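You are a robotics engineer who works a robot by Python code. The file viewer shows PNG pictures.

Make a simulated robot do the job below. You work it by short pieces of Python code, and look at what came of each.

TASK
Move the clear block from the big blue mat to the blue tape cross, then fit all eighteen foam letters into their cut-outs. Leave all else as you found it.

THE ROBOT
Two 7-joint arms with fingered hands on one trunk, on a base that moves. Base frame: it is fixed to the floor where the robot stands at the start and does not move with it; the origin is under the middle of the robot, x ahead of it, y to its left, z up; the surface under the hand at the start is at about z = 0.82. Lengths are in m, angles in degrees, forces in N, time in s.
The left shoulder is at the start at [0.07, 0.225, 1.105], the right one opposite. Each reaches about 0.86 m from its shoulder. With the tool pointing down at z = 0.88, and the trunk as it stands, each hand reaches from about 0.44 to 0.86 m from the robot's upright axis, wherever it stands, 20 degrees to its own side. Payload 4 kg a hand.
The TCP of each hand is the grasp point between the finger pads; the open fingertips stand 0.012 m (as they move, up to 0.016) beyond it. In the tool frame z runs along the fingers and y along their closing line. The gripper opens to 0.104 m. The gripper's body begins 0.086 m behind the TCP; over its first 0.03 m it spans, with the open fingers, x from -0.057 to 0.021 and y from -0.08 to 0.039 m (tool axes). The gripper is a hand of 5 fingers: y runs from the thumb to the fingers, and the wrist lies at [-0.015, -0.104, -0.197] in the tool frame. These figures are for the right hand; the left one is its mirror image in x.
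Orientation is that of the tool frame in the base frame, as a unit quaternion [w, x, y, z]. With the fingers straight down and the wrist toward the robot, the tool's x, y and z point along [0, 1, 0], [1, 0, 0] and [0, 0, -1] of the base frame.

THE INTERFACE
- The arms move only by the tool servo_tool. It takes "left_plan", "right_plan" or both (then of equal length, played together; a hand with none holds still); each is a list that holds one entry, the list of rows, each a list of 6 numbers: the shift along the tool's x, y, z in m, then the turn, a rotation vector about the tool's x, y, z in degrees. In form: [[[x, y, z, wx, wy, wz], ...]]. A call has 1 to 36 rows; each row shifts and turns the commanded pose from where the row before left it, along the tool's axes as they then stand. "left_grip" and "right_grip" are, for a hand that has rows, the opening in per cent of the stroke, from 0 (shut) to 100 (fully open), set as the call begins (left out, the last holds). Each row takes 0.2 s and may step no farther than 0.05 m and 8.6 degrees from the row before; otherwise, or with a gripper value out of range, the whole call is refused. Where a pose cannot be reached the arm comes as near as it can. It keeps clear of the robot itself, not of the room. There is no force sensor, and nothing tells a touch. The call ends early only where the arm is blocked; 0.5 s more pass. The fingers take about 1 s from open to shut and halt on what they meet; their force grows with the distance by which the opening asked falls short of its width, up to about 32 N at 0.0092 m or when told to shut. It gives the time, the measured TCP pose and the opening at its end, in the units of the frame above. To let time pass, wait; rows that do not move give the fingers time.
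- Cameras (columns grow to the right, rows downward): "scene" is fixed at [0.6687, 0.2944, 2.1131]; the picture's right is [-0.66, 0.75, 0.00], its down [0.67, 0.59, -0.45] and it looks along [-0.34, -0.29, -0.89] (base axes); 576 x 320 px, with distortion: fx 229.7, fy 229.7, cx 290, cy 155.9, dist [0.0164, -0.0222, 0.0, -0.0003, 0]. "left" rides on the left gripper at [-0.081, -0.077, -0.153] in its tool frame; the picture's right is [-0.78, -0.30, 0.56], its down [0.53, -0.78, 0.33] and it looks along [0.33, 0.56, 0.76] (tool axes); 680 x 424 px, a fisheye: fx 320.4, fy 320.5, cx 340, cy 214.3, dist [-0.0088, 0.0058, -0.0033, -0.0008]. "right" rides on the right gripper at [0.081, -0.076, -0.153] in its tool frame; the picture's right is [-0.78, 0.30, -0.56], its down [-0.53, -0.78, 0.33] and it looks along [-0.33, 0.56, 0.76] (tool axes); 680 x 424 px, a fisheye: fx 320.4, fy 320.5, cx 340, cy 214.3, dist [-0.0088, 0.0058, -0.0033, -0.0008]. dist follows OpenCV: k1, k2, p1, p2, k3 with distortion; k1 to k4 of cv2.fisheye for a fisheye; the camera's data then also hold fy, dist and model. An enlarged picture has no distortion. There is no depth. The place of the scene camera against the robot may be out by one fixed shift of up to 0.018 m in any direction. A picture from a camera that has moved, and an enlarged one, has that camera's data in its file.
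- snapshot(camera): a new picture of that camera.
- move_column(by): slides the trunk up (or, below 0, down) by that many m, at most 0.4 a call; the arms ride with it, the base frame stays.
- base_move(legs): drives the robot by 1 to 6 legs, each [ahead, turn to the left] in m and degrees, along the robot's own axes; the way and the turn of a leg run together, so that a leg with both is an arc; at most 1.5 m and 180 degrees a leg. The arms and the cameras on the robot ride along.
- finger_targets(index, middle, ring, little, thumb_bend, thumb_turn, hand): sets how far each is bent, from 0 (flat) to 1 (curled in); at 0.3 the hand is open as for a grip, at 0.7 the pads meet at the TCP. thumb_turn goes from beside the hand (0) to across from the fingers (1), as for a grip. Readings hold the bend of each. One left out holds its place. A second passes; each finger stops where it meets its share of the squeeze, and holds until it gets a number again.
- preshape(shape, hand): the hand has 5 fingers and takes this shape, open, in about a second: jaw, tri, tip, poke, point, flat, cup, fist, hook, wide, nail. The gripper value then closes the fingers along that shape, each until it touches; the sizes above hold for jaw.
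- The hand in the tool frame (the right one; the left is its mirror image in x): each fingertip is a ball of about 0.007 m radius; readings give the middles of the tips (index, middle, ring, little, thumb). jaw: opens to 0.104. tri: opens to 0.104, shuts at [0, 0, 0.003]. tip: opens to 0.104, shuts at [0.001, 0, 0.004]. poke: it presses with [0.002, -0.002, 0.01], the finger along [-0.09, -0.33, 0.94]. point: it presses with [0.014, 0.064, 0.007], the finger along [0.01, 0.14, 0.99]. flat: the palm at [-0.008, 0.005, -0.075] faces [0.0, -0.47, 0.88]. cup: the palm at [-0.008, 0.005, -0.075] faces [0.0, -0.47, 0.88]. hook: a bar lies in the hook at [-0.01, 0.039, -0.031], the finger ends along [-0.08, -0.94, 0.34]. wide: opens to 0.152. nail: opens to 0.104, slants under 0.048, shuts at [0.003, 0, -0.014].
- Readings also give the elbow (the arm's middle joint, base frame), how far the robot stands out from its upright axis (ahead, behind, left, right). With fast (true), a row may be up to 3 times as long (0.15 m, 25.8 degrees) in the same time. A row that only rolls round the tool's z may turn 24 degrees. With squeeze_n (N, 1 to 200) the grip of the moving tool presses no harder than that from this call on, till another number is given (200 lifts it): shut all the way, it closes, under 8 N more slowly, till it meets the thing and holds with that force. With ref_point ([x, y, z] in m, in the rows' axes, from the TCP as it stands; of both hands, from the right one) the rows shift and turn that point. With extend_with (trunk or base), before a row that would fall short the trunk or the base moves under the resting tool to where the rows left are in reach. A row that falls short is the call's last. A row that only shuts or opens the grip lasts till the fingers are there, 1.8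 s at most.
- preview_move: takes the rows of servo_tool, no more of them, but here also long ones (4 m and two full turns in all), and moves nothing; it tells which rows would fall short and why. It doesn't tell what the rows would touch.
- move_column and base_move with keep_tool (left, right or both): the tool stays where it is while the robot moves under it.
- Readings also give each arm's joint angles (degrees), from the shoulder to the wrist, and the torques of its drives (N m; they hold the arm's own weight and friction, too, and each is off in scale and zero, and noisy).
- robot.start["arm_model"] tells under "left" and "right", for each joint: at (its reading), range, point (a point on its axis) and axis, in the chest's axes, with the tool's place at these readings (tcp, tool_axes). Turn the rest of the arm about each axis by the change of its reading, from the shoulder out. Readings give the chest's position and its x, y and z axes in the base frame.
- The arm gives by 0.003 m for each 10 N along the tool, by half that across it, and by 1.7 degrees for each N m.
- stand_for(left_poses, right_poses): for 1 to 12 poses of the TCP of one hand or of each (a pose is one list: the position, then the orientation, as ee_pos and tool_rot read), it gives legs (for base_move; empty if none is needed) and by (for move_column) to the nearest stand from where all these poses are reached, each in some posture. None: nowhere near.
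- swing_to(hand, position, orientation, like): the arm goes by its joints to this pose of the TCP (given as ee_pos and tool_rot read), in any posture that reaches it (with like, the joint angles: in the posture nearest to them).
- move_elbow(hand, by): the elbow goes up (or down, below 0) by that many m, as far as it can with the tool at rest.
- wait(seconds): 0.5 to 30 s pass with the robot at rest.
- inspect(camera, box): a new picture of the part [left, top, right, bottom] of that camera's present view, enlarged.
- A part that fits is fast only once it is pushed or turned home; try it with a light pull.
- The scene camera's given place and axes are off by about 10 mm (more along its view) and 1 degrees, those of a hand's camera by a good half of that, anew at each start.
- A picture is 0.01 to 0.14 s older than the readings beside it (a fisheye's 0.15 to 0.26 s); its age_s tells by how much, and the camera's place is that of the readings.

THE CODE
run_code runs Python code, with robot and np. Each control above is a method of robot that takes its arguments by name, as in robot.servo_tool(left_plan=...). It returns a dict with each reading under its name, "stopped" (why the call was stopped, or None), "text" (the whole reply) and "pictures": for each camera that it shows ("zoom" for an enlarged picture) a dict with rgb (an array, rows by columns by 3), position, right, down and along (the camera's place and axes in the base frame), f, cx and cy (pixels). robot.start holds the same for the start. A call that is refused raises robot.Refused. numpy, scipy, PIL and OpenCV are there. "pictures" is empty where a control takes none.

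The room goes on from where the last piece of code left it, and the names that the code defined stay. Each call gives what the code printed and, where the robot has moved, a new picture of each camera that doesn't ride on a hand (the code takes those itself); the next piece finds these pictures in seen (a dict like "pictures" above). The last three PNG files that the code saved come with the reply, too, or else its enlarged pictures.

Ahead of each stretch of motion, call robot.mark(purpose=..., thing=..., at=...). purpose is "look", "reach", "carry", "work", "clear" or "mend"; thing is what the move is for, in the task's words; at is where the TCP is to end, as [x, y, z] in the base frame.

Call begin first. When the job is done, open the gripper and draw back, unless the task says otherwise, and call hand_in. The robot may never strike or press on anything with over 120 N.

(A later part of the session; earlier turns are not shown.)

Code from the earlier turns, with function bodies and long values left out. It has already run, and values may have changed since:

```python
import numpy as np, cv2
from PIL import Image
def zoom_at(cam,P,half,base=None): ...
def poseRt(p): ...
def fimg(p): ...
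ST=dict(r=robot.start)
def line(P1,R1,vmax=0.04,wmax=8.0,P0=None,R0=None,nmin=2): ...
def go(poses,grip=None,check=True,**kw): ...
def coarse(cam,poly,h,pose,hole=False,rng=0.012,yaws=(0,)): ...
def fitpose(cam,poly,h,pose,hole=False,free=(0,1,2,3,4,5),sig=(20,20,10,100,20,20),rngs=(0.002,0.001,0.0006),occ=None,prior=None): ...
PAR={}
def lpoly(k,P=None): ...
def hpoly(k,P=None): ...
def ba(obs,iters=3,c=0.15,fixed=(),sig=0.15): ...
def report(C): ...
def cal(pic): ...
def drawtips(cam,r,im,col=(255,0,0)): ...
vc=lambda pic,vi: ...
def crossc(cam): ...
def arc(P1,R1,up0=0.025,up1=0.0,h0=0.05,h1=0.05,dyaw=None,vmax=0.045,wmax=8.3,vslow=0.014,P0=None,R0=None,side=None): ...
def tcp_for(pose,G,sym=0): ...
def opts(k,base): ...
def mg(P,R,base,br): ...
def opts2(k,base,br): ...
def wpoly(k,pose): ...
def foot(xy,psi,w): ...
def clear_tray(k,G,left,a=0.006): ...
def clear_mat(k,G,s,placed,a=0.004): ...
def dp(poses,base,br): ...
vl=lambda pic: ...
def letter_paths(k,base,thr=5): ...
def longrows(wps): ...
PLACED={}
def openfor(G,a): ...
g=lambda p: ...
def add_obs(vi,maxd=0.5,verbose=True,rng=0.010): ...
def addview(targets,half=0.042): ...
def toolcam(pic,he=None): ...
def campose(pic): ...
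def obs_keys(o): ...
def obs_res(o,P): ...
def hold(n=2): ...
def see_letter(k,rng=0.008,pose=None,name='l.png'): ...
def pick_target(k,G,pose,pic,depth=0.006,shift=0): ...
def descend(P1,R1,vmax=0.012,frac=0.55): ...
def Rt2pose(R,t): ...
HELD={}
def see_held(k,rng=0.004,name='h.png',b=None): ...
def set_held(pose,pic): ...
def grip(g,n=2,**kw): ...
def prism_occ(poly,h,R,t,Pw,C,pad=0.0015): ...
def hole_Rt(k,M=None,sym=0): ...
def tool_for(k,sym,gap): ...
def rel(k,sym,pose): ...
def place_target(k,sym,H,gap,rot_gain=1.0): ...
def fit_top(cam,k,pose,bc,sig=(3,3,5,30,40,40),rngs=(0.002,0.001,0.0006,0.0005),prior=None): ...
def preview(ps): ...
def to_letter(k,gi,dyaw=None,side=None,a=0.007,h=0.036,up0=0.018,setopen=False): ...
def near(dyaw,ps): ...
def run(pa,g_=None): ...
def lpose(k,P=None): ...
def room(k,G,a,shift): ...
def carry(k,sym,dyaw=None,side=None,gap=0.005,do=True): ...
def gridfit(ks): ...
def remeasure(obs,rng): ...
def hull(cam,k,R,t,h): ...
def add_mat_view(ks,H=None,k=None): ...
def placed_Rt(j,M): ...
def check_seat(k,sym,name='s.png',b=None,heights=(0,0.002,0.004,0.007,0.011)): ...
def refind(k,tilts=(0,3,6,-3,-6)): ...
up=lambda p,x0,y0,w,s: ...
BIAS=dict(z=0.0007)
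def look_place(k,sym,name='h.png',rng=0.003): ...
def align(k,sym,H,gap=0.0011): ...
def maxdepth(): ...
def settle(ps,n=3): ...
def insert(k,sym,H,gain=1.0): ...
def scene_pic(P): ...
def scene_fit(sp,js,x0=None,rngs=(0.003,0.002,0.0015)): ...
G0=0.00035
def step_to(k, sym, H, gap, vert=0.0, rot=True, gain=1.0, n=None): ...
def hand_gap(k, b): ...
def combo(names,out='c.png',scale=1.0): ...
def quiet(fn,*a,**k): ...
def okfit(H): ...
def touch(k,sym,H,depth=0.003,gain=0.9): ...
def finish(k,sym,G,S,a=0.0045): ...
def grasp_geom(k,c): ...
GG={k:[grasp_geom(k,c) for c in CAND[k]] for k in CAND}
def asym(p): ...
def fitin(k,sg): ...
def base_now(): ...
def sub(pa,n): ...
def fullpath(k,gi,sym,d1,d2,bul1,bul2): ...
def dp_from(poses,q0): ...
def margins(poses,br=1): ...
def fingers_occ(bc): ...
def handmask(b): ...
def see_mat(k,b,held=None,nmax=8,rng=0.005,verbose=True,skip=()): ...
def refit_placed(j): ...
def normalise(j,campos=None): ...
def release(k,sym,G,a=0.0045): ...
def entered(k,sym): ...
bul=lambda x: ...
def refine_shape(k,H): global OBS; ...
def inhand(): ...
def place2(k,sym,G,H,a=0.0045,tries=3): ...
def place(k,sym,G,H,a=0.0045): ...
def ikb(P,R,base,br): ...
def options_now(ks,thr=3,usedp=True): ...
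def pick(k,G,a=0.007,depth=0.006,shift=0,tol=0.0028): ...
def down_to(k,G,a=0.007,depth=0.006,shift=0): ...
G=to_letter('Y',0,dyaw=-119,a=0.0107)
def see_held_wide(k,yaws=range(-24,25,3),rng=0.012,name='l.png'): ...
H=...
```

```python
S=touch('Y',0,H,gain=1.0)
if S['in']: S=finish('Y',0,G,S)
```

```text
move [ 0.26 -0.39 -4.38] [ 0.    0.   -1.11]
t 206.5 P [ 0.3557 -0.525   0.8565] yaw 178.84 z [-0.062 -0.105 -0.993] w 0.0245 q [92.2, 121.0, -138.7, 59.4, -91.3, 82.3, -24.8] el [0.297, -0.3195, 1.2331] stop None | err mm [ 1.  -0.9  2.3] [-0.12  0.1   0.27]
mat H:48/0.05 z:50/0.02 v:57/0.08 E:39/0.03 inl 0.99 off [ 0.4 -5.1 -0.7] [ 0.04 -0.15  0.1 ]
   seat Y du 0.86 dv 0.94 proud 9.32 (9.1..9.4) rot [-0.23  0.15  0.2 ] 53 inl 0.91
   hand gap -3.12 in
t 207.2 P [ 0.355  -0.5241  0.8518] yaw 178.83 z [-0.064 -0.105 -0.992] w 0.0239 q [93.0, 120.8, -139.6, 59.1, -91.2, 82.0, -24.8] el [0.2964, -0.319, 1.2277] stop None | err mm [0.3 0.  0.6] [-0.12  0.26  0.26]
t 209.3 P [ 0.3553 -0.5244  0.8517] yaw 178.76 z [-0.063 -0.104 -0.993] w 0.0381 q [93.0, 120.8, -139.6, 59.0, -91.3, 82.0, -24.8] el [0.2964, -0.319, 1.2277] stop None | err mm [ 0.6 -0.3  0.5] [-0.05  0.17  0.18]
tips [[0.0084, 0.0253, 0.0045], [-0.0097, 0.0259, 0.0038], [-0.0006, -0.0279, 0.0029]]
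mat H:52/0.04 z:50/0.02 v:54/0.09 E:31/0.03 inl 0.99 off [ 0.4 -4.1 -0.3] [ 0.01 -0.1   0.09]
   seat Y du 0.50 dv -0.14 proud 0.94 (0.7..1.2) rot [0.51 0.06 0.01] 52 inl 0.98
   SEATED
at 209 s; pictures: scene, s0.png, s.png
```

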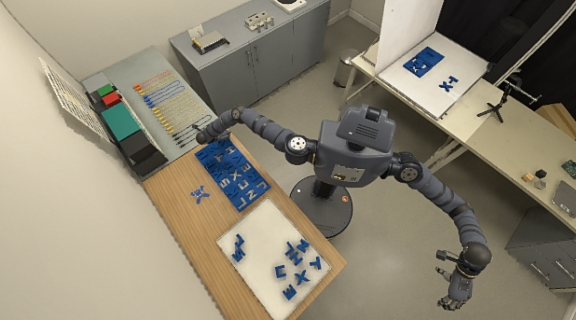

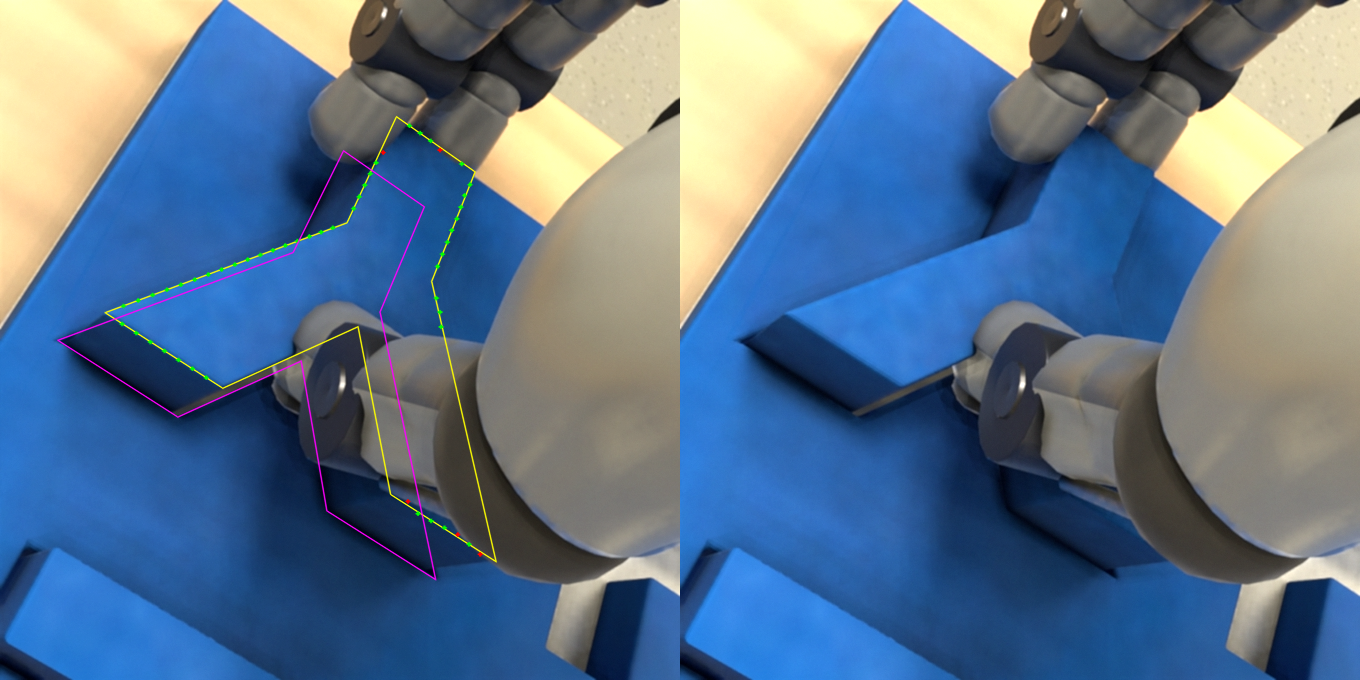

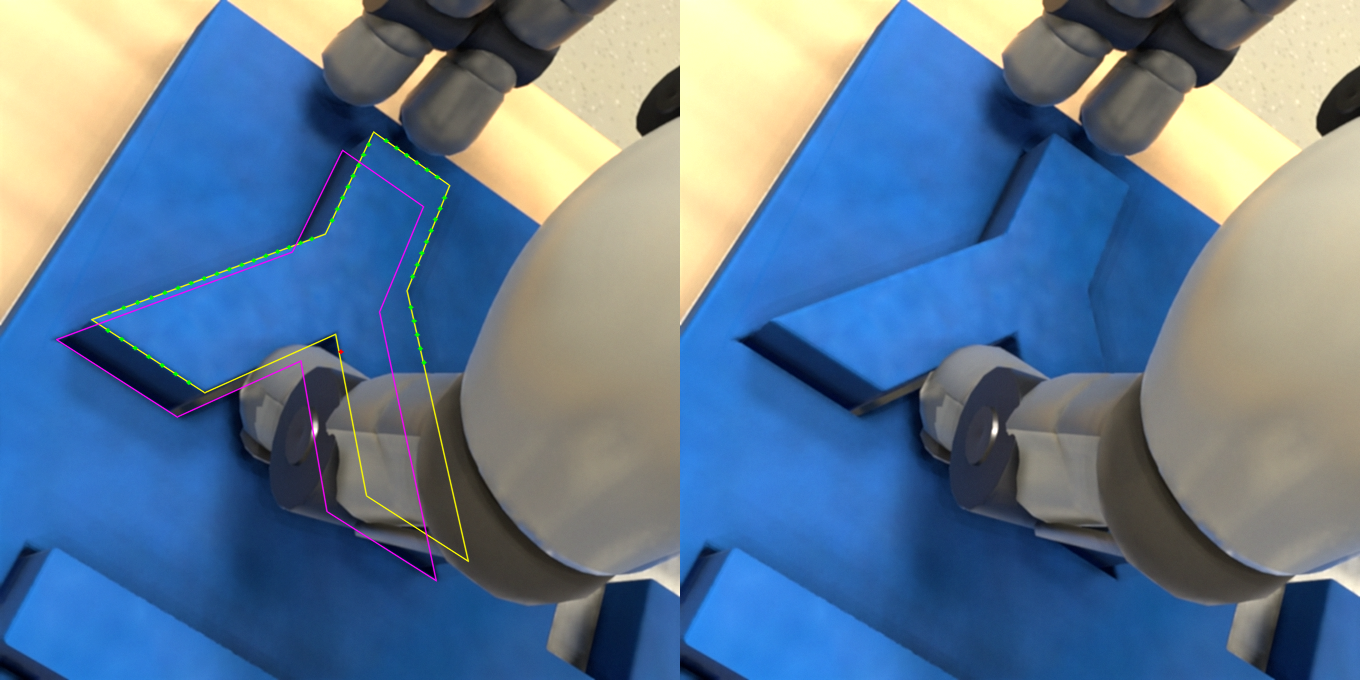

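```python
zs=PLACED['Z']
try:
    Sz=check_seat('Z',180,name='s.png')
finally:
    PLACED['Z']=zs
o=options_now('LS')
print(GG['L'][3], openfor(GG['L'][3],0.007), ST['open'])
for a_,sh in ((0.007,0),(0.011,0)): print(a_,sh,room('L',GG['L'][3],a_,sh))
print(np.round(lpoly('L')*1000,1))
```

```text
mat y:26/0.05 H:52/0.04 v:54/0.08 E:31/0.02 inl 1.00 off [ 0.5 -4.   0.1] [-0.03 -0.14  0.11]
   seat Z du 0.27 dv 0.44 proud 0.28 (0.2..0.4) rot [-0.03  0.18  0.09] 80 inl 1.00
L 2 g 90 sym 0 d1 170 d2 4 bul 0.06 ends 20 12 path 2 mat room 31.0
L 2 g 90 sym 0 d1 -190 d2 4 bul 0.06 ends 20 12 path -99 mat room 31.0
L 3 g 270 sym 0 d1 -10 d2 4 bul 0 ends 44 41 path 18 mat room 33.2
S 0 g 90 sym 0 d1 177 d2 -4 bul 0 ends 14 36 path 12 mat room 31.6
S 0 g 90 sym 0 d1 -183 d2 -4 bul 0 ends 14 36 path -99 mat room 31.6
S 0 g 90 sym 180 d1 177 d2 -184 bul 0 ends 14 44 path 14 mat room 38.5
S 0 g 90 sym 180 d1 -183 d2 176 bul 0 ends 14 44 path -99 mat room 38.5
S 0 g 90 sym 180 d1 -183 d2 -184 bul 0 ends 14 44 path -99 mat room 38.5
S 1 g 270 sym 0 d1 -3 d2 -4 bul 0 ends 20 44 path 11 mat room 38.4
S 1 g 270 sym 180 d1 -3 d2 176 bul 0 ends 20 36 path 9 mat room 31.6
S 1 g 270 sym 180 d1 -3 d2 -184 bul 0 ends 20 36 path 11 mat room 31.6
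{'g': np.float64(4.71238898038469), 'c': array([ 0.007  , -0.01965]), 'w': np.float64(0.011099999999997277), 'wmax': np.float64(0.011099999999997277), 'ex': array([ 1.0000000e+00, -1.8369702e-16]), 'ey': array([-1.8369702e-16, -1.0000000e+00]), 'ys': array([ 0.01255,  0.01255, -0.01255]), 'cand': (270, 7, 0)} 23.534615384612767 37.69230769230769
0.007 0 [(5.5, 'L'), (11.3, 'N'), (31.2, 'H'), (53.7, 'rim')]
0.011 0 [(9.1, 'L'), (9.9, 'N'), (32.4, 'H'), (49.7, 'rim')]
[[-25.2 -25.2]
 [ 25.4 -25.2]
 [ 25.3 -14. ]
 [-11.1 -14.1]
 [-11.2  25.3]
 [-25.2  25.3]]
at 209 s; pictures: scene, s.png
```

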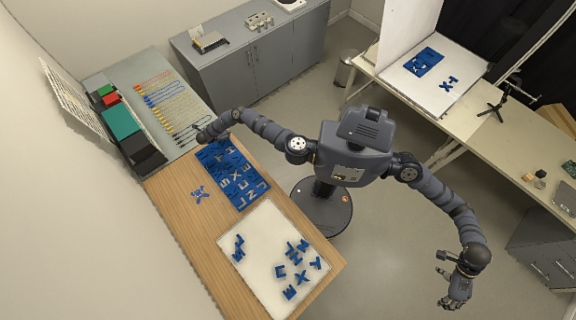

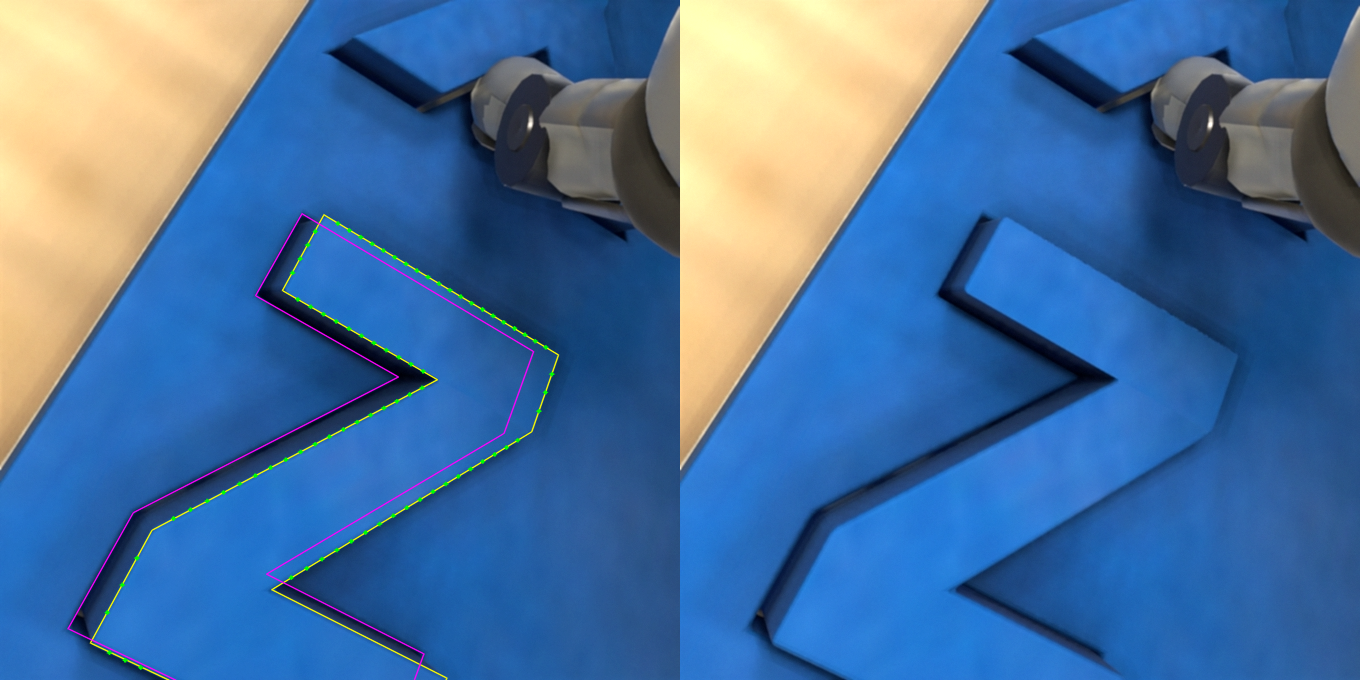

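```python
print(room('L',GG['L'][3],0.014,0))
G=to_letter('L',3,dyaw=-10,a=0.014)
pose,pic,s,inl=see_letter('L')
if s>0.22 and inl>0.8:
    H=pick('L',G,a=0.014,depth=0.006); print(H and H['ok'])
```

```text
[(9.1, 'L'), (9.2, 'N'), (33.4, 'H'), (46.7, 'rim')]
room on tray [('N', np.float64(9.2)), ('N', np.float64(13.7)), ('H', np.float64(30.2))]
23 rows
t 214.0 P [0.5553 0.2109 0.8812] yaw 168.30 z [-0.003 -0.003 -1.   ] w 0.0374 q [83.9, 47.1, -113.2, 95.4, -56.4, 66.8, 75.5] el [0.6003, -0.0655, 1.2208] stop None | err mm [-0.3  2.1 -0.2] [-0.14  0.18 -0.01]
letter L score 0.24 65 inl 0.92 vs model [ 1.8  1.6  1.1  2.4 -0.3 -0.1]
letter L score 0.24 65 inl 0.95 vs model [ 1.8  1.7  1.1  2.6 -0.1  0.7]
move [  2.   -0.9 -34.8] dyaw 0.15
t 215.7 P [0.557  0.2094 0.8472] yaw 168.39 z [-0.003 -0.003 -1.   ] w 0.0374 q [79.8, 45.4, -113.6, 91.5, -57.3, 64.7, 72.4] el [0.6017, -0.0579, 1.2031] stop None | err mm [-0.6  1.5  0.6] [-0.14  0.18 -0.07]
letter L score 0.23 54 inl 0.93 vs model [-0.2  0.1 -0.5  3.1  0.4 -1.6]
move [-0.   1.  -1.1] dyaw 0.27
t 218.5 P [0.557  0.2093 0.8474] yaw 168.39 z [-0.003 -0.003 -1.   ] w 0.0044 q [79.8, 45.4, -113.6, 91.5, -57.3, 64.8, 72.4] el [0.6017, -0.0579, 1.2031] stop None | err mm [-0.6  1.4  0.8] [-0.14  0.18 -0.07]
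tips [[0.0088, 0.0073, 0.0052], [-0.0087, 0.0076, 0.004], [-0.001, -0.0142, 0.0028]]
held L score 0.22 44 inl 1.00 shift mm [3.76 0.37 1.62] deg [ 2.7  -0.09 -1.55] t [ -9.2 -23.   -3. ]
n 661 med 0.044 inl 0.982 step 0.7
n 661 med 0.044 inl 0.982 step 0.1
   outline change 0.01 [50.53 50.51]
held L score 0.23 44 inl 1.00 shift mm [-0.04  0.03 -0.07] deg [-0.02 -0.12 -1.57] t [ -9.2 -22.9  -2.9]
True
at 219 s; pictures: scene, l2.png, l.png
```

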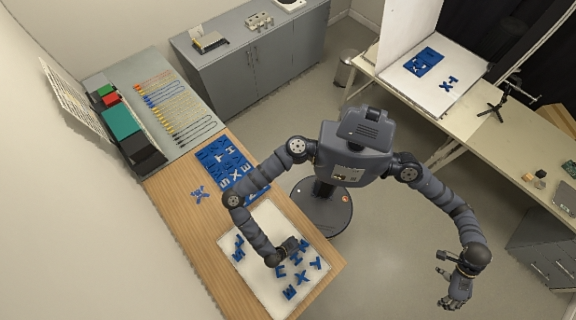

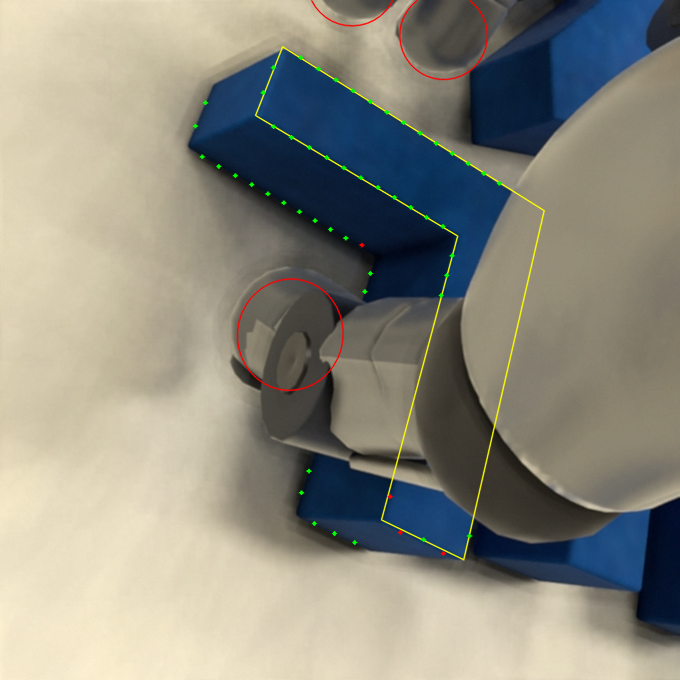

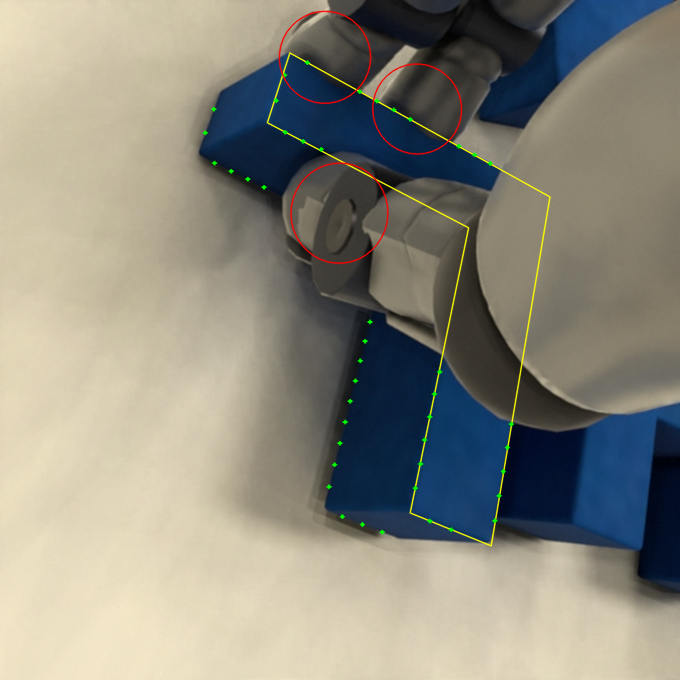

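```python
H=carry('L',0,dyaw=2,gap=0.008)
```

```text
14 rows every row is in reach
t 221.4 P [ 0.5449 -0.1521  0.8646] yaw 169.12 z [-0.036 -0.001 -0.999] w 0.0044 q [81.8, 95.2, -118.6, 97.4, -68.2, 83.9, 35.4] el [0.4413, -0.279, 1.2417] stop None | err mm [ 0.6 -1.4 -0.7] [-0.12  0.12 -0.1 ]
[[0.0088, 0.0073, 0.0052], [-0.0087, 0.0076, 0.004], [-0.001, -0.0142, 0.0028]]
held L score 0.21 43 inl 0.95 shift mm [ 0.07 -0.2   0.35] deg [ 0.07  0.65 -0.58] t [ -9.  -23.   -3.3]
mat L:20/0.02 k:73/0.04 C:99/0.10 J:70/0.10 S:132/0.06 X:113/0.04 m:76/0.14 E:101/0.04 inl 0.96 off [ 0.1 -1.5 -0.9] [-0.01 -0.09  0.03]
   bottom vs cut-out: du 0.59 dv -0.60 gap 7.19 (6.7..7.7) rot [ 0.39  0.73 -0.12] free 0.21
at 221 s; pictures: scene, h.png, r.png
```

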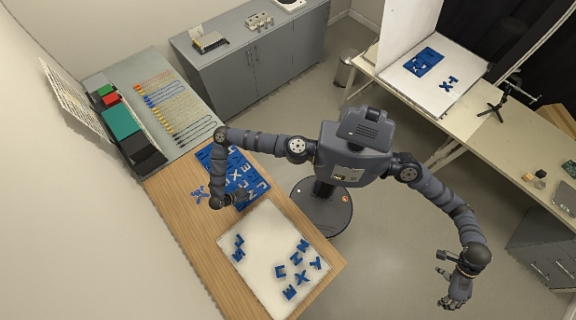

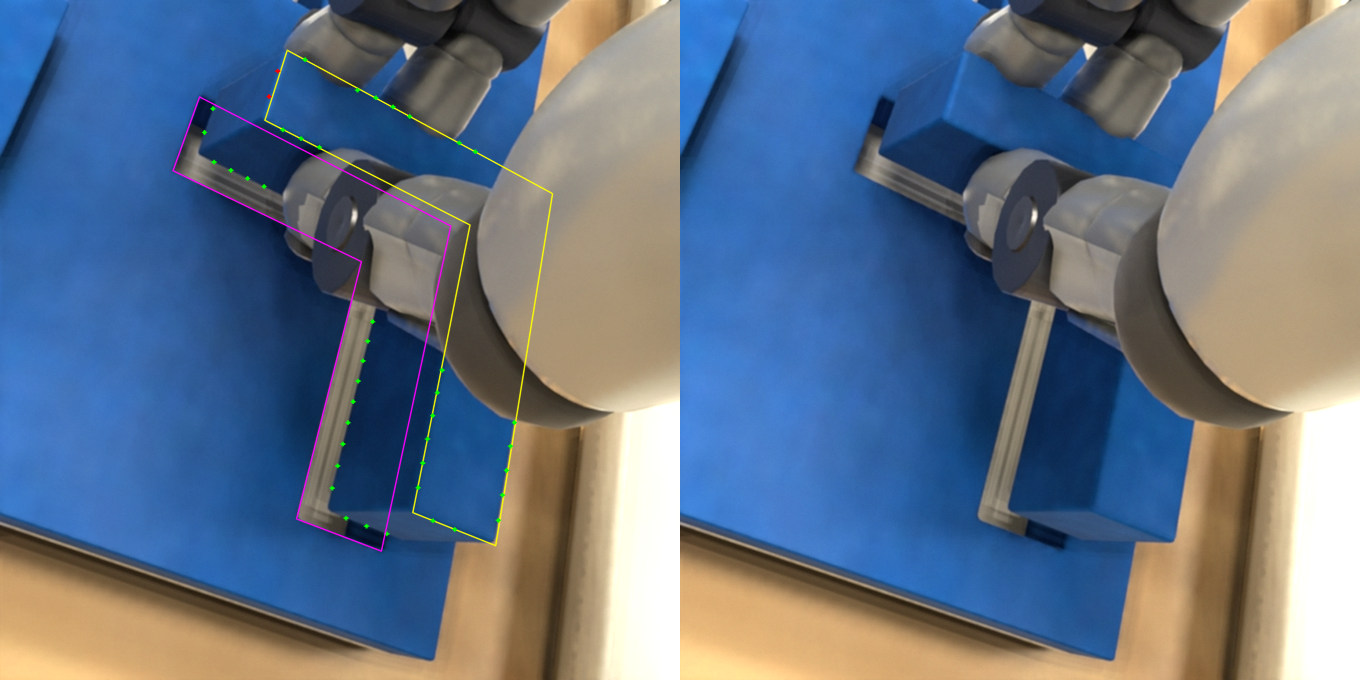

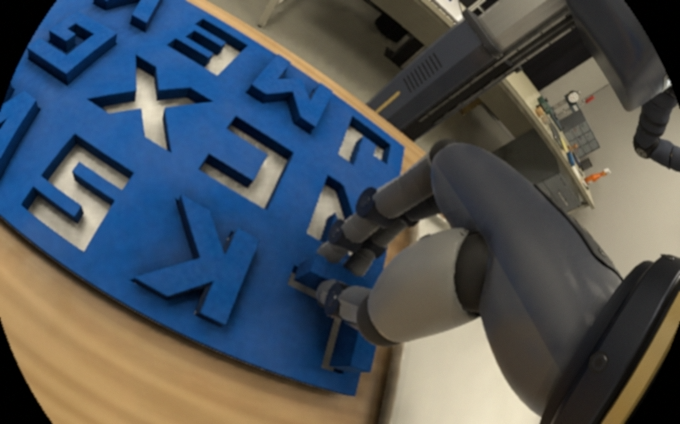

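```python
H,S=place('L',0,G,H)
```

```text
move [ 0.68  0.5  -4.64] [0. 0. 0.]
t 222.7 P [ 0.5454 -0.1507  0.86  ] yaw 169.12 z [-0.036 -0.001 -0.999] w 0.0044 q [81.3, 94.5, -119.0, 96.8, -67.9, 83.1, 35.1] el [0.4444, -0.2778, 1.2431] stop None | err mm [ 0.4 -0.5 -0.7] [-0.12  0.12 -0.1 ]
held L score 0.21 43 inl 0.95 shift mm [ 0.02 -0.14  0.12] deg [-0.04  0.94 -0.67] t [ -9.  -23.   -3.2]
mat L:17/0.09 k:73/0.04 C:107/0.07 J:72/0.10 S:131/0.08 X:113/0.04 m:76/0.03 E:101/0.05 inl 0.96 off [ 1.1 -1.9  0.3] [ 0.09 -0.09  0.07]
   bottom vs cut-out: du -0.50 dv 0.06 gap 2.73 (2.1..3.3) rot [ 0.45  0.92 -0.17] free 0.32
   move [-0.11 -0.43 -5.38] [0. 0. 0.]
t 224.0 P [ 0.5455 -0.151   0.8584] yaw 169.03 z [-0.03  -0.001 -1.   ] w 0.0039 q [81.0, 94.3, -119.2, 96.5, -67.7, 82.5, 34.8] el [0.4456, -0.28, 1.2439] stop None | err mm [ 0.6 -0.4  3.1] [-0.15 -0.2  -0.19]
mat k:73/0.03 C:108/0.07 J:73/0.09 S:132/0.07 X:112/0.04 m:76/0.04 E:101/0.04 inl 0.96 off [ 1.8 -2.8  0.1] [ 0.08 -0.01  0.05]
   seat L du -1.89 dv -2.00 proud 8.61 (7.2..10.0) rot [-3.   -0.33  3.73] 32 inl 0.88
   hand gap 0.52 NOT IN
at 224 s; pictures: scene, h.png, s0.png
```

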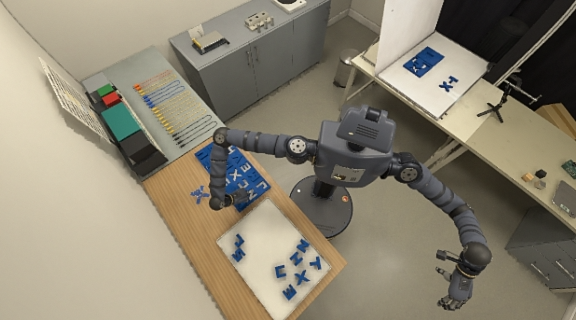

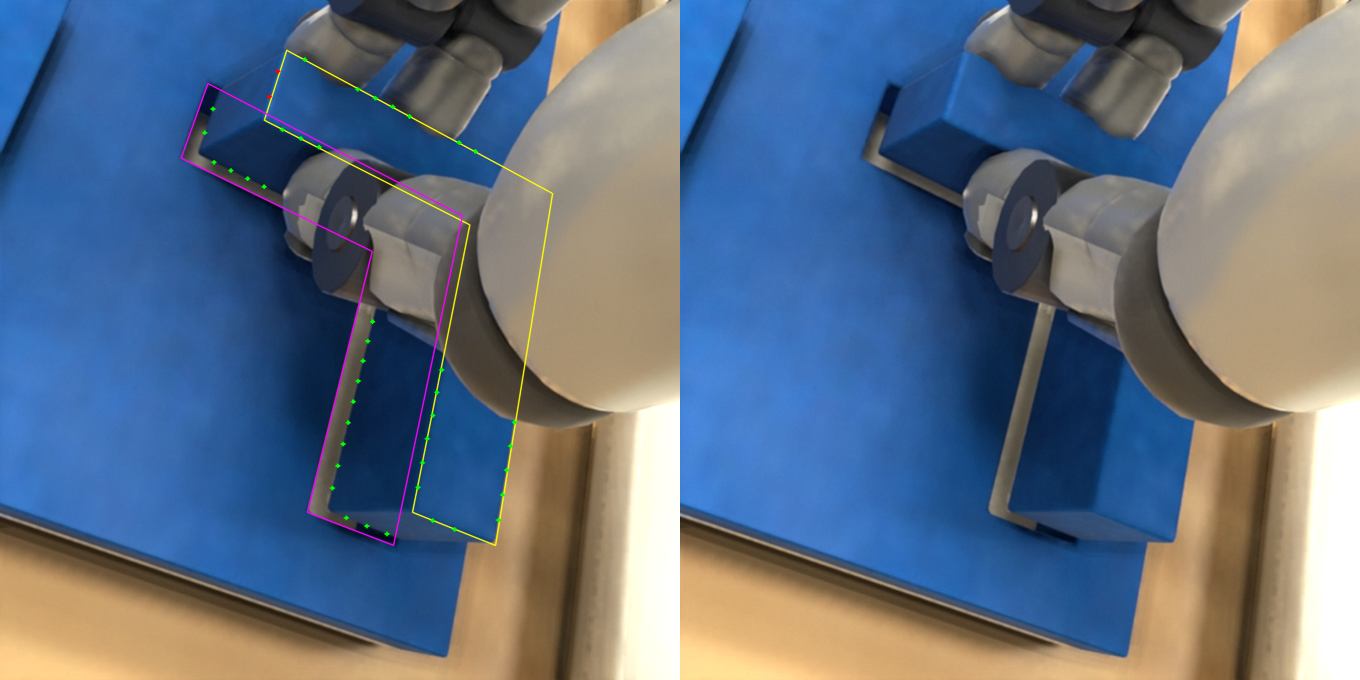

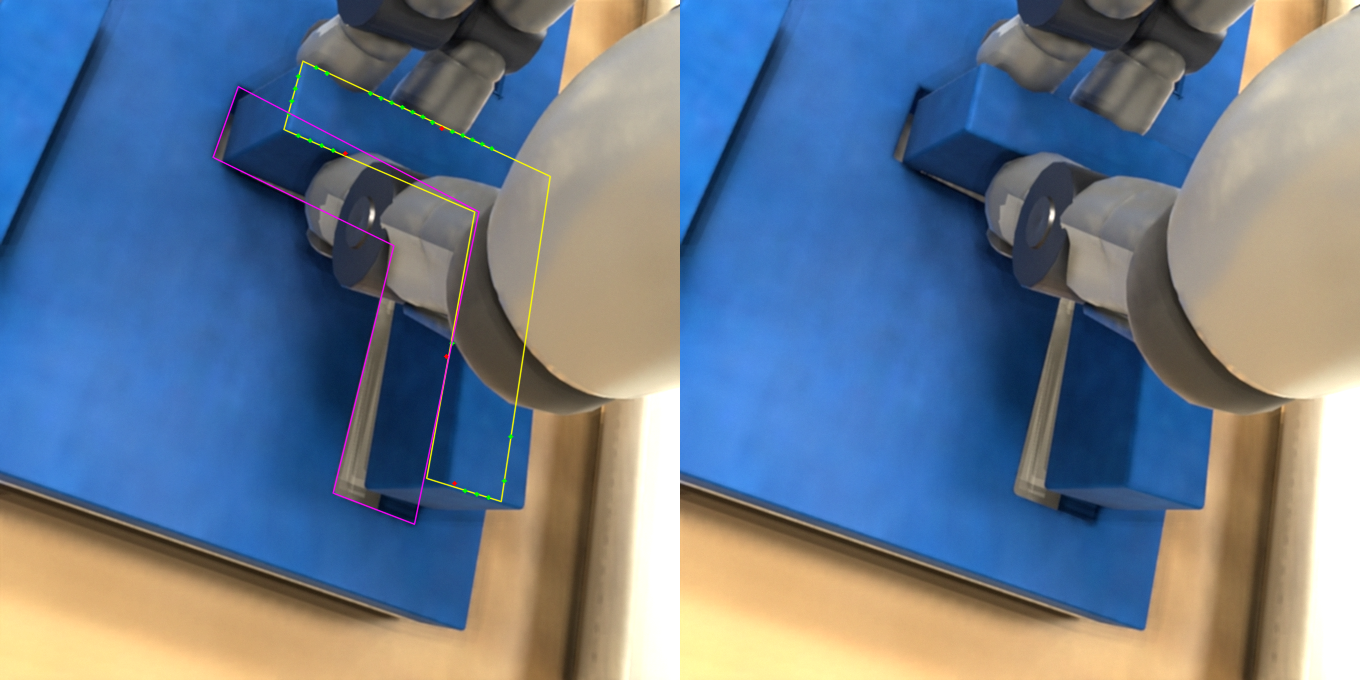

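```python
HL0=dict(R=HELD['R'].copy(),t=HELD['t'].copy()); Hprev=H
def multi_held(k,n=30,seed=0,b=None,spread=(0.001,0.001,0.001,3,4,4),half=0.05):
    b=robot.snapshot(camera='right')['pictures']['right'] if b is None else b
    Pc,Rc=campose(b); h=PAR['th'][0]/1000; rs=np.random.RandomState(seed)
    p=zoom_at('right',Pc+Rc@HELD['t']-[0,0,0.012],half,b); fimg(p); cam=cal(p); res=[]
    base=Rt2pose(Rc@HELD['R'],Pc+Rc@HELD['t'])
    for i in range(n):
        pose=base.copy()
        if i: pose[2]+=rs.randn()*spread[2]; pose[3:]+=np.radians(rs.randn(3)*spread[3:])
        p1,s=coarse(cam,lpoly(k),h,pose,rng=0.0035); p2,m,rr=fitpose(cam,lpoly(k),h,p1,sig=(20,20,5,100,90,90),rngs=(0.002,0.001,0.0006,0.0005))
        if p2 is None: continue
        res.append(((np.abs(rr)<0.15).sum(),p2,m,rr))
    res.sort(key=lambda r:-r[0])
    for r in res[:4]: print(r[0],len(r[3]),np.round((r[1]-base)[:3]*1000,2),np.degrees(r[1][3:]-[base[3],0,0]).round(2))
    _,p2,m,rr=res[0]; set_held(p2,p); return p2,p,b
p2,p,b=multi_held('L')
H=look_place('L',0,rng=0.001)
Rh0,t_h=hole_Rt('L'); R,t=poseRt(H['pose']); Bt=(np.c_[lpoly('L'),np.full(6,-PAR['th'][0]/1000)]@R.T+t-t_h)@Rh0
print(np.round(Bt*1000,2)); print(np.round(hpoly('L')*1000,2))
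R,t=poseRt(Hprev['pose']); Bt=(np.c_[lpoly('L'),np.full(6,-PAR['th'][0]/1000)]@R.T+t-t_h)@Rh0; print(np.round(Bt*1000,2))
```

```text
37 46 [-0.17  1.05  1.04] [ 4.15 -0.29 -1.26]
37 46 [-0.16  1.11  1.  ] [ 4.16 -0.39 -1.21]
36 46 [-0.67  1.03  0.37] [ 3.7   0.64 -2.14]
36 46 [-0.16  0.96  1.08] [ 4.13 -0.14 -1.28]
held L score 0.21 47 inl 0.91 shift mm [ 0.01 -0.08  0.08] deg [-0.05 -0.12 -1.37] t [-10.1 -22.5  -4.1]
mat L:14/0.07 k:73/0.04 C:106/0.06 J:73/0.11 S:131/0.08 X:112/0.04 m:76/0.06 E:101/0.05 inl 0.95 off [ 1.8 -2.8  0. ] [ 0.07 -0.01  0.05]
   bottom vs cut-out: du -1.22 dv -0.08 gap 1.84 (1.2..2.4) rot [ 1.37 -0.05  3.88] free -2.00
[[-24.63 -26.94   1.2 ]
 [ 25.79 -23.51   1.29]
 [ 24.99 -12.37   1.55]
 [-11.33 -14.87   1.49]
 [-14.08  24.34   2.43]
 [-28.03  23.44   2.41]]
[[-26.07 -26.03]
 [ 26.22 -26.07]
 [ 26.19 -13.19]
 [-10.25 -13.18]
 [-10.31  26.02]
 [-26.02  26.07]]
[[-26.6  -25.87   3.21]
 [ 23.92 -25.99   2.37]
 [ 23.92 -14.81   2.48]
 [-12.48 -14.76   3.08]
 [-12.47  24.55   3.44]
 [-26.44  24.64   3.67]]
at 224 s; pictures: h.png
```

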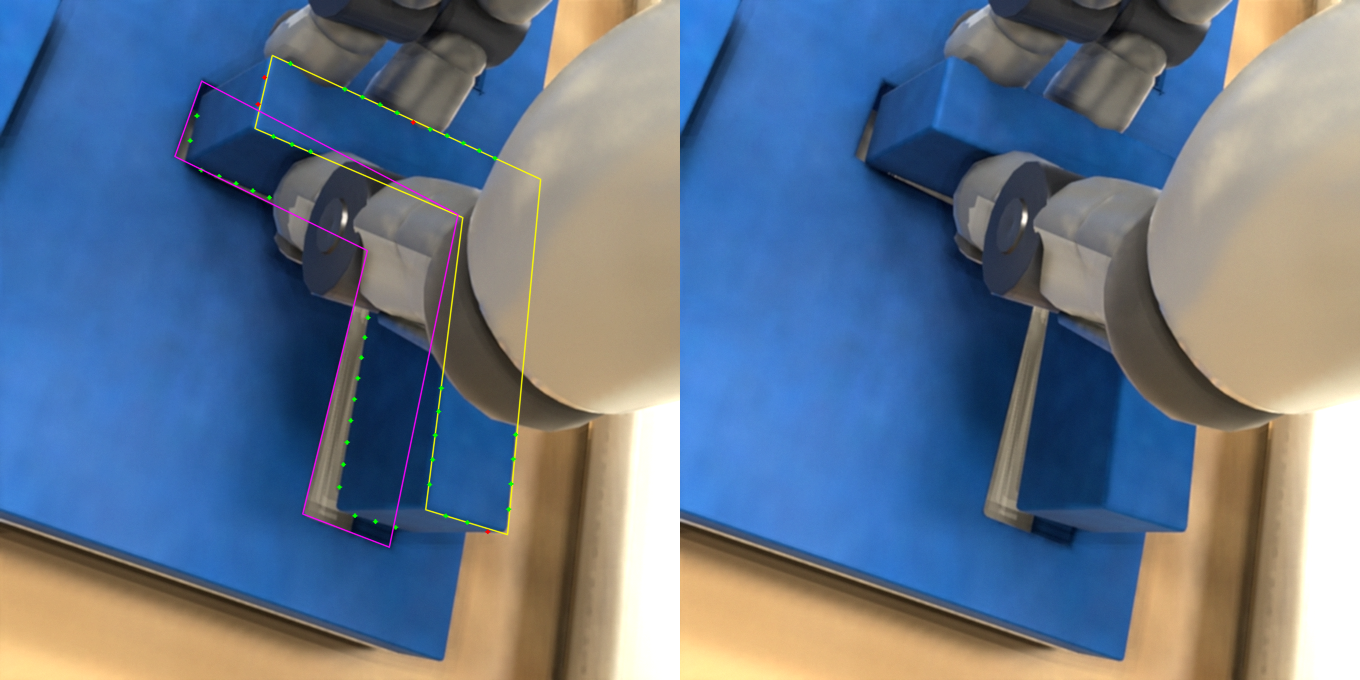

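```python
robot.mark(purpose='mend',thing='foam letter L',at=list(ST['P']+[0,0,0.0055]))
go(settle(line(ST['P']+[0,0,0.0055],ST['R'],vmax=0.004)))
p2,p,b=multi_held('L',n=20)
BIAS['z']=0.0013
H=look_place('L',0,rng=0.001)
```

```text
t 225.1 P [ 0.5445 -0.1505  0.8607] yaw 168.96 z [-0.034 -0.002 -0.999] w 0.004 q [81.1, 94.6, -118.8, 96.8, -67.9, 83.0, 35.1] el [0.4427, -0.2765, 1.2432] stop None | err mm [-0.4  0.1 -0.1] [-0.21  0.05 -0.26]
38 43 [ 0.24 -0.38 -1.12] [-2.08 -1.54 -0.17]
38 44 [-0.11 -0.16 -1.63] [-1.79 -1.5  -0.52]
37 45 [ 0.28 -0.58 -0.94] [-1.99 -1.4  -0.26]
37 45 [ 0.27 -0.57 -0.96] [-1.99 -1.41 -0.26]
held L score 0.21 45 inl 0.91 shift mm [ 0.06 -0.36  0.3 ] deg [ 0.06 -1.13 -0.35] t [ -9.5 -22.9  -3.1]
mat L:18/0.07 k:73/0.02 C:106/0.07 J:71/0.08 S:131/0.07 X:113/0.04 m:76/0.04 E:101/0.03 inl 0.95 off [ 1.9 -1.2 -1.3] [ 0.03 -0.07 -0.08]
   bottom vs cut-out: du -0.46 dv -0.97 gap 1.45 (0.8..1.8) rot [ 0.42 -1.11  1.91] free -0.98
at 225 s; pictures: scene, h.png
```

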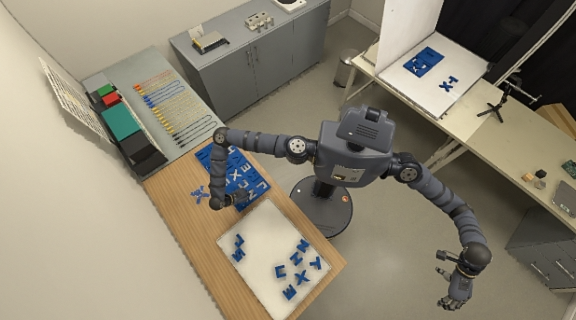

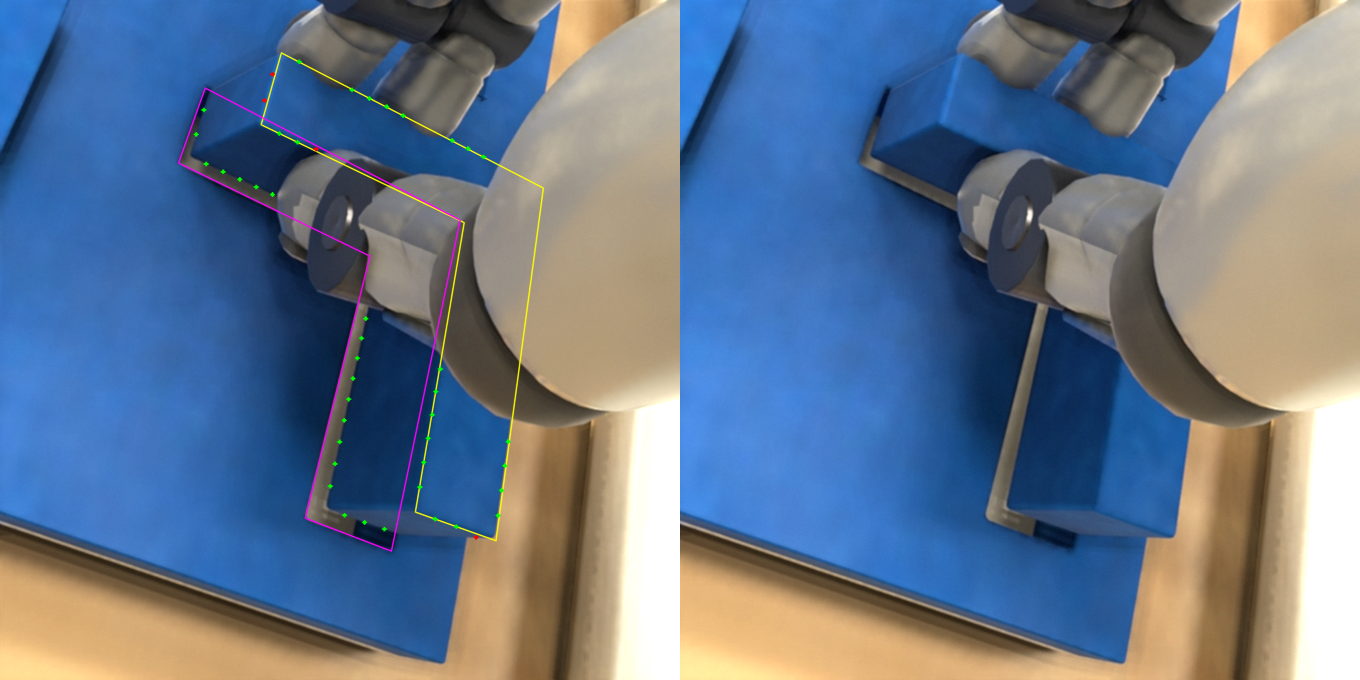

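```python
p=H['pic']; im=np.clip((p['rgb']/255.)**0.7*1.5*255,0,255).astype(np.uint8)
Image.fromarray(cv2.resize(im[20:580,150:560],None,fx=2,fy=2,interpolation=cv2.INTER_CUBIC)).save('z.png')
```

```text
at 225 s; pictures: z.png
```

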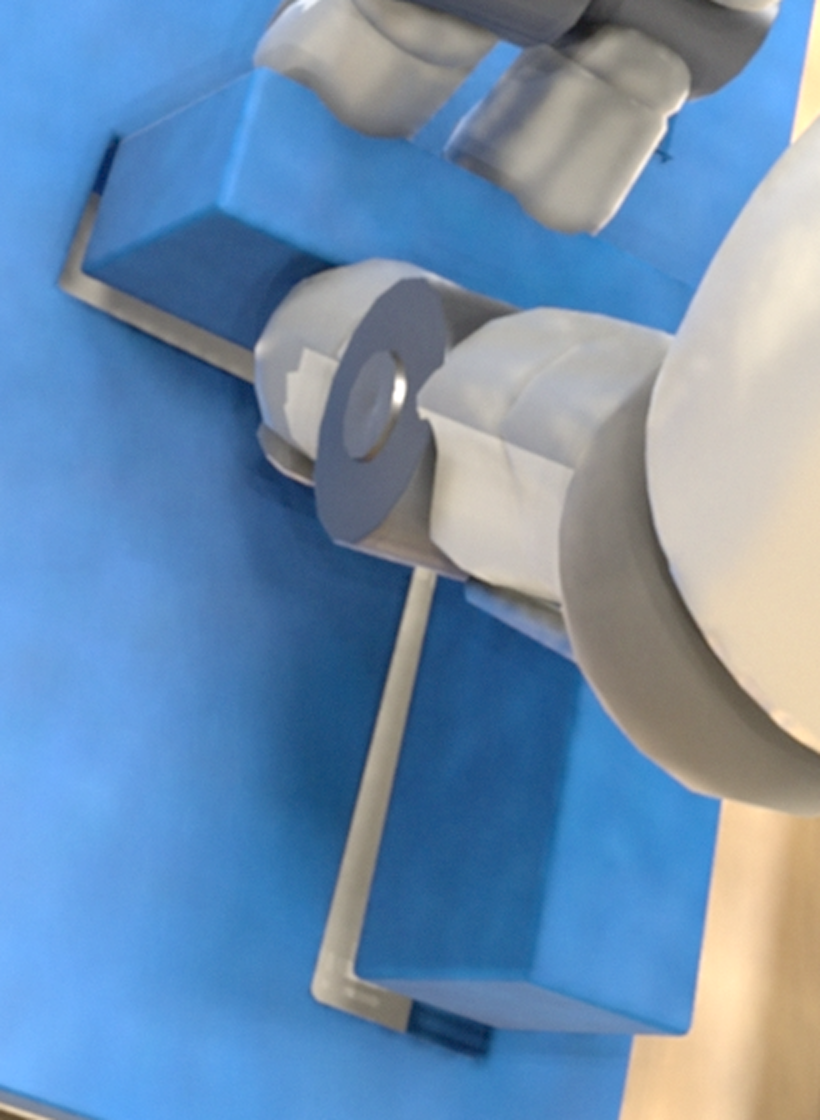

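```python
BIAS['z']=0.0012
H=look_place('L',0,rng=0.001)
robot.mark(purpose='mend',thing='foam letter L',at=list(ST['P']))
step_to('L',0,H,0.0012,vert=0,rot=False,gain=1.0)
p2,p,b=multi_held('L',n=12,spread=(0,0,0.0005,1,2,2))
H=look_place('L',0,rng=0.001)
```

```text
held L score 0.20 44 inl 0.95 shift mm [ 0.32 -0.84  1.28] deg [ 0.03 -1.17 -0.35] t [ -9.6 -22.9  -3.1]
mat L:18/0.07 k:73/0.02 C:106/0.06 J:71/0.10 S:130/0.07 X:113/0.04 m:76/0.04 E:101/0.03 inl 0.95 off [ 1.9 -1.2 -1.3] [ 0.02 -0.08 -0.08]
   bottom vs cut-out: du -0.41 dv -0.97 gap 1.54 (0.9..2.0) rot [ 0.41 -1.15  1.93] free -0.99
   move [0.73 0.28 0.01] [ 0.    0.   -1.93]
t 226.2 P [ 0.5448 -0.1502  0.8606] yaw 167.40 z [-0.034 -0.002 -0.999] w 0.004 q [80.9, 94.8, -118.7, 96.5, -67.0, 82.5, 35.8] el [0.4422, -0.2766, 1.2417] stop None | err mm [-0.8  0.2 -0.2] [-0.24  0.05  0.12]
41 45 [ 0.38 -0.92  0.9 ] [-0.79 -1.04  0.28]
40 45 [ 0.36 -1.11  1.02] [-0.82 -0.77  0.17]
40 45 [ 0.37 -1.11  1.03] [-0.81 -0.77  0.19]
40 45 [ 0.36 -1.12  1.03] [-0.82 -0.75  0.17]
held L score 0.21 44 inl 0.95 shift mm [-0.04  0.05 -0.12] deg [ 0.   -1.04  0.27] t [ -9.5 -23.   -2.7]
mat L:13/0.09 k:66/0.04 C:108/0.07 J:75/0.08 S:132/0.07 X:111/0.03 m:76/0.04 E:101/0.04 inl 0.95 off [ 2.1 -0.8 -1.5] [ 0.06 -0.08 -0.1 ]
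   bottom vs cut-out: du -0.12 dv -0.32 gap 1.05 (0.5..1.6) rot [-0.19 -1.14 -0.66] free 0.25
at 226 s; pictures: scene, h.png
```

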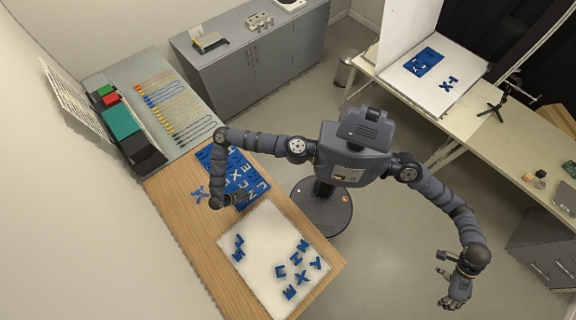

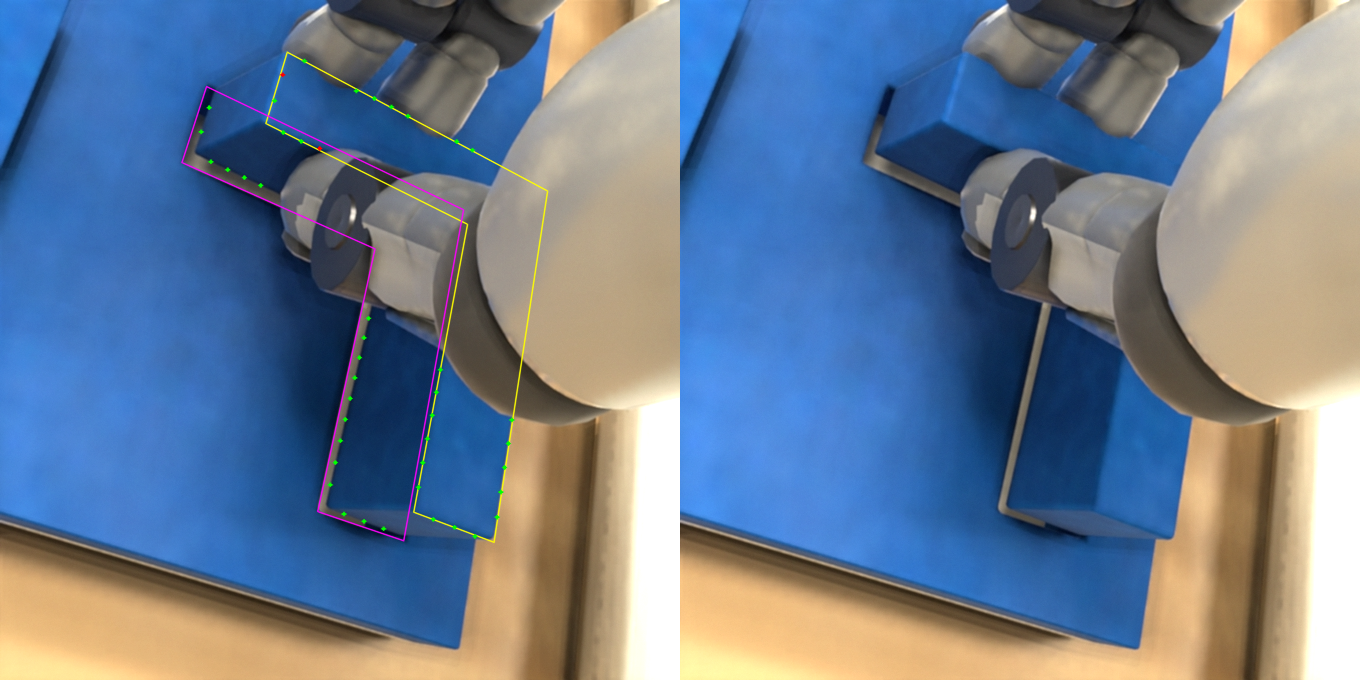

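```python
robot.mark(purpose='carry',thing='foam letter L',at=list(ST['P']-[0,0,0.01]))
S=touch('L',0,H,gain=1.0)
if S['in']: S=finish('L',0,G,S)
```

```text
move [ 0.36 -0.43 -3.7 ] [0.   0.   0.66]
t 227.5 P [ 0.5439 -0.1526  0.8575] yaw 167.81 z [-0.033 -0.004 -0.999] w 0.004 q [80.5, 94.3, -119.0, 96.1, -67.0, 82.1, 35.2] el [0.446, -0.278, 1.2394] stop None | err mm [-2.1 -1.8  0.4] [-0.32 -0.02 -0.13]
mat k:73/0.04 C:104/0.05 J:73/0.08 S:130/0.07 X:114/0.03 m:76/0.04 E:101/0.04 inl 0.96 off [ 0.2 -2.  -1.9] [-0.01 -0.01  0.05]
   seat L du 1.49 dv 0.27 proud 11.55 (10.9..12.0) rot [ 0.42 -1.16  0.86] 40 inl 0.95
   hand gap -2.54 NOT IN
at 228 s; pictures: scene, s0.png
```

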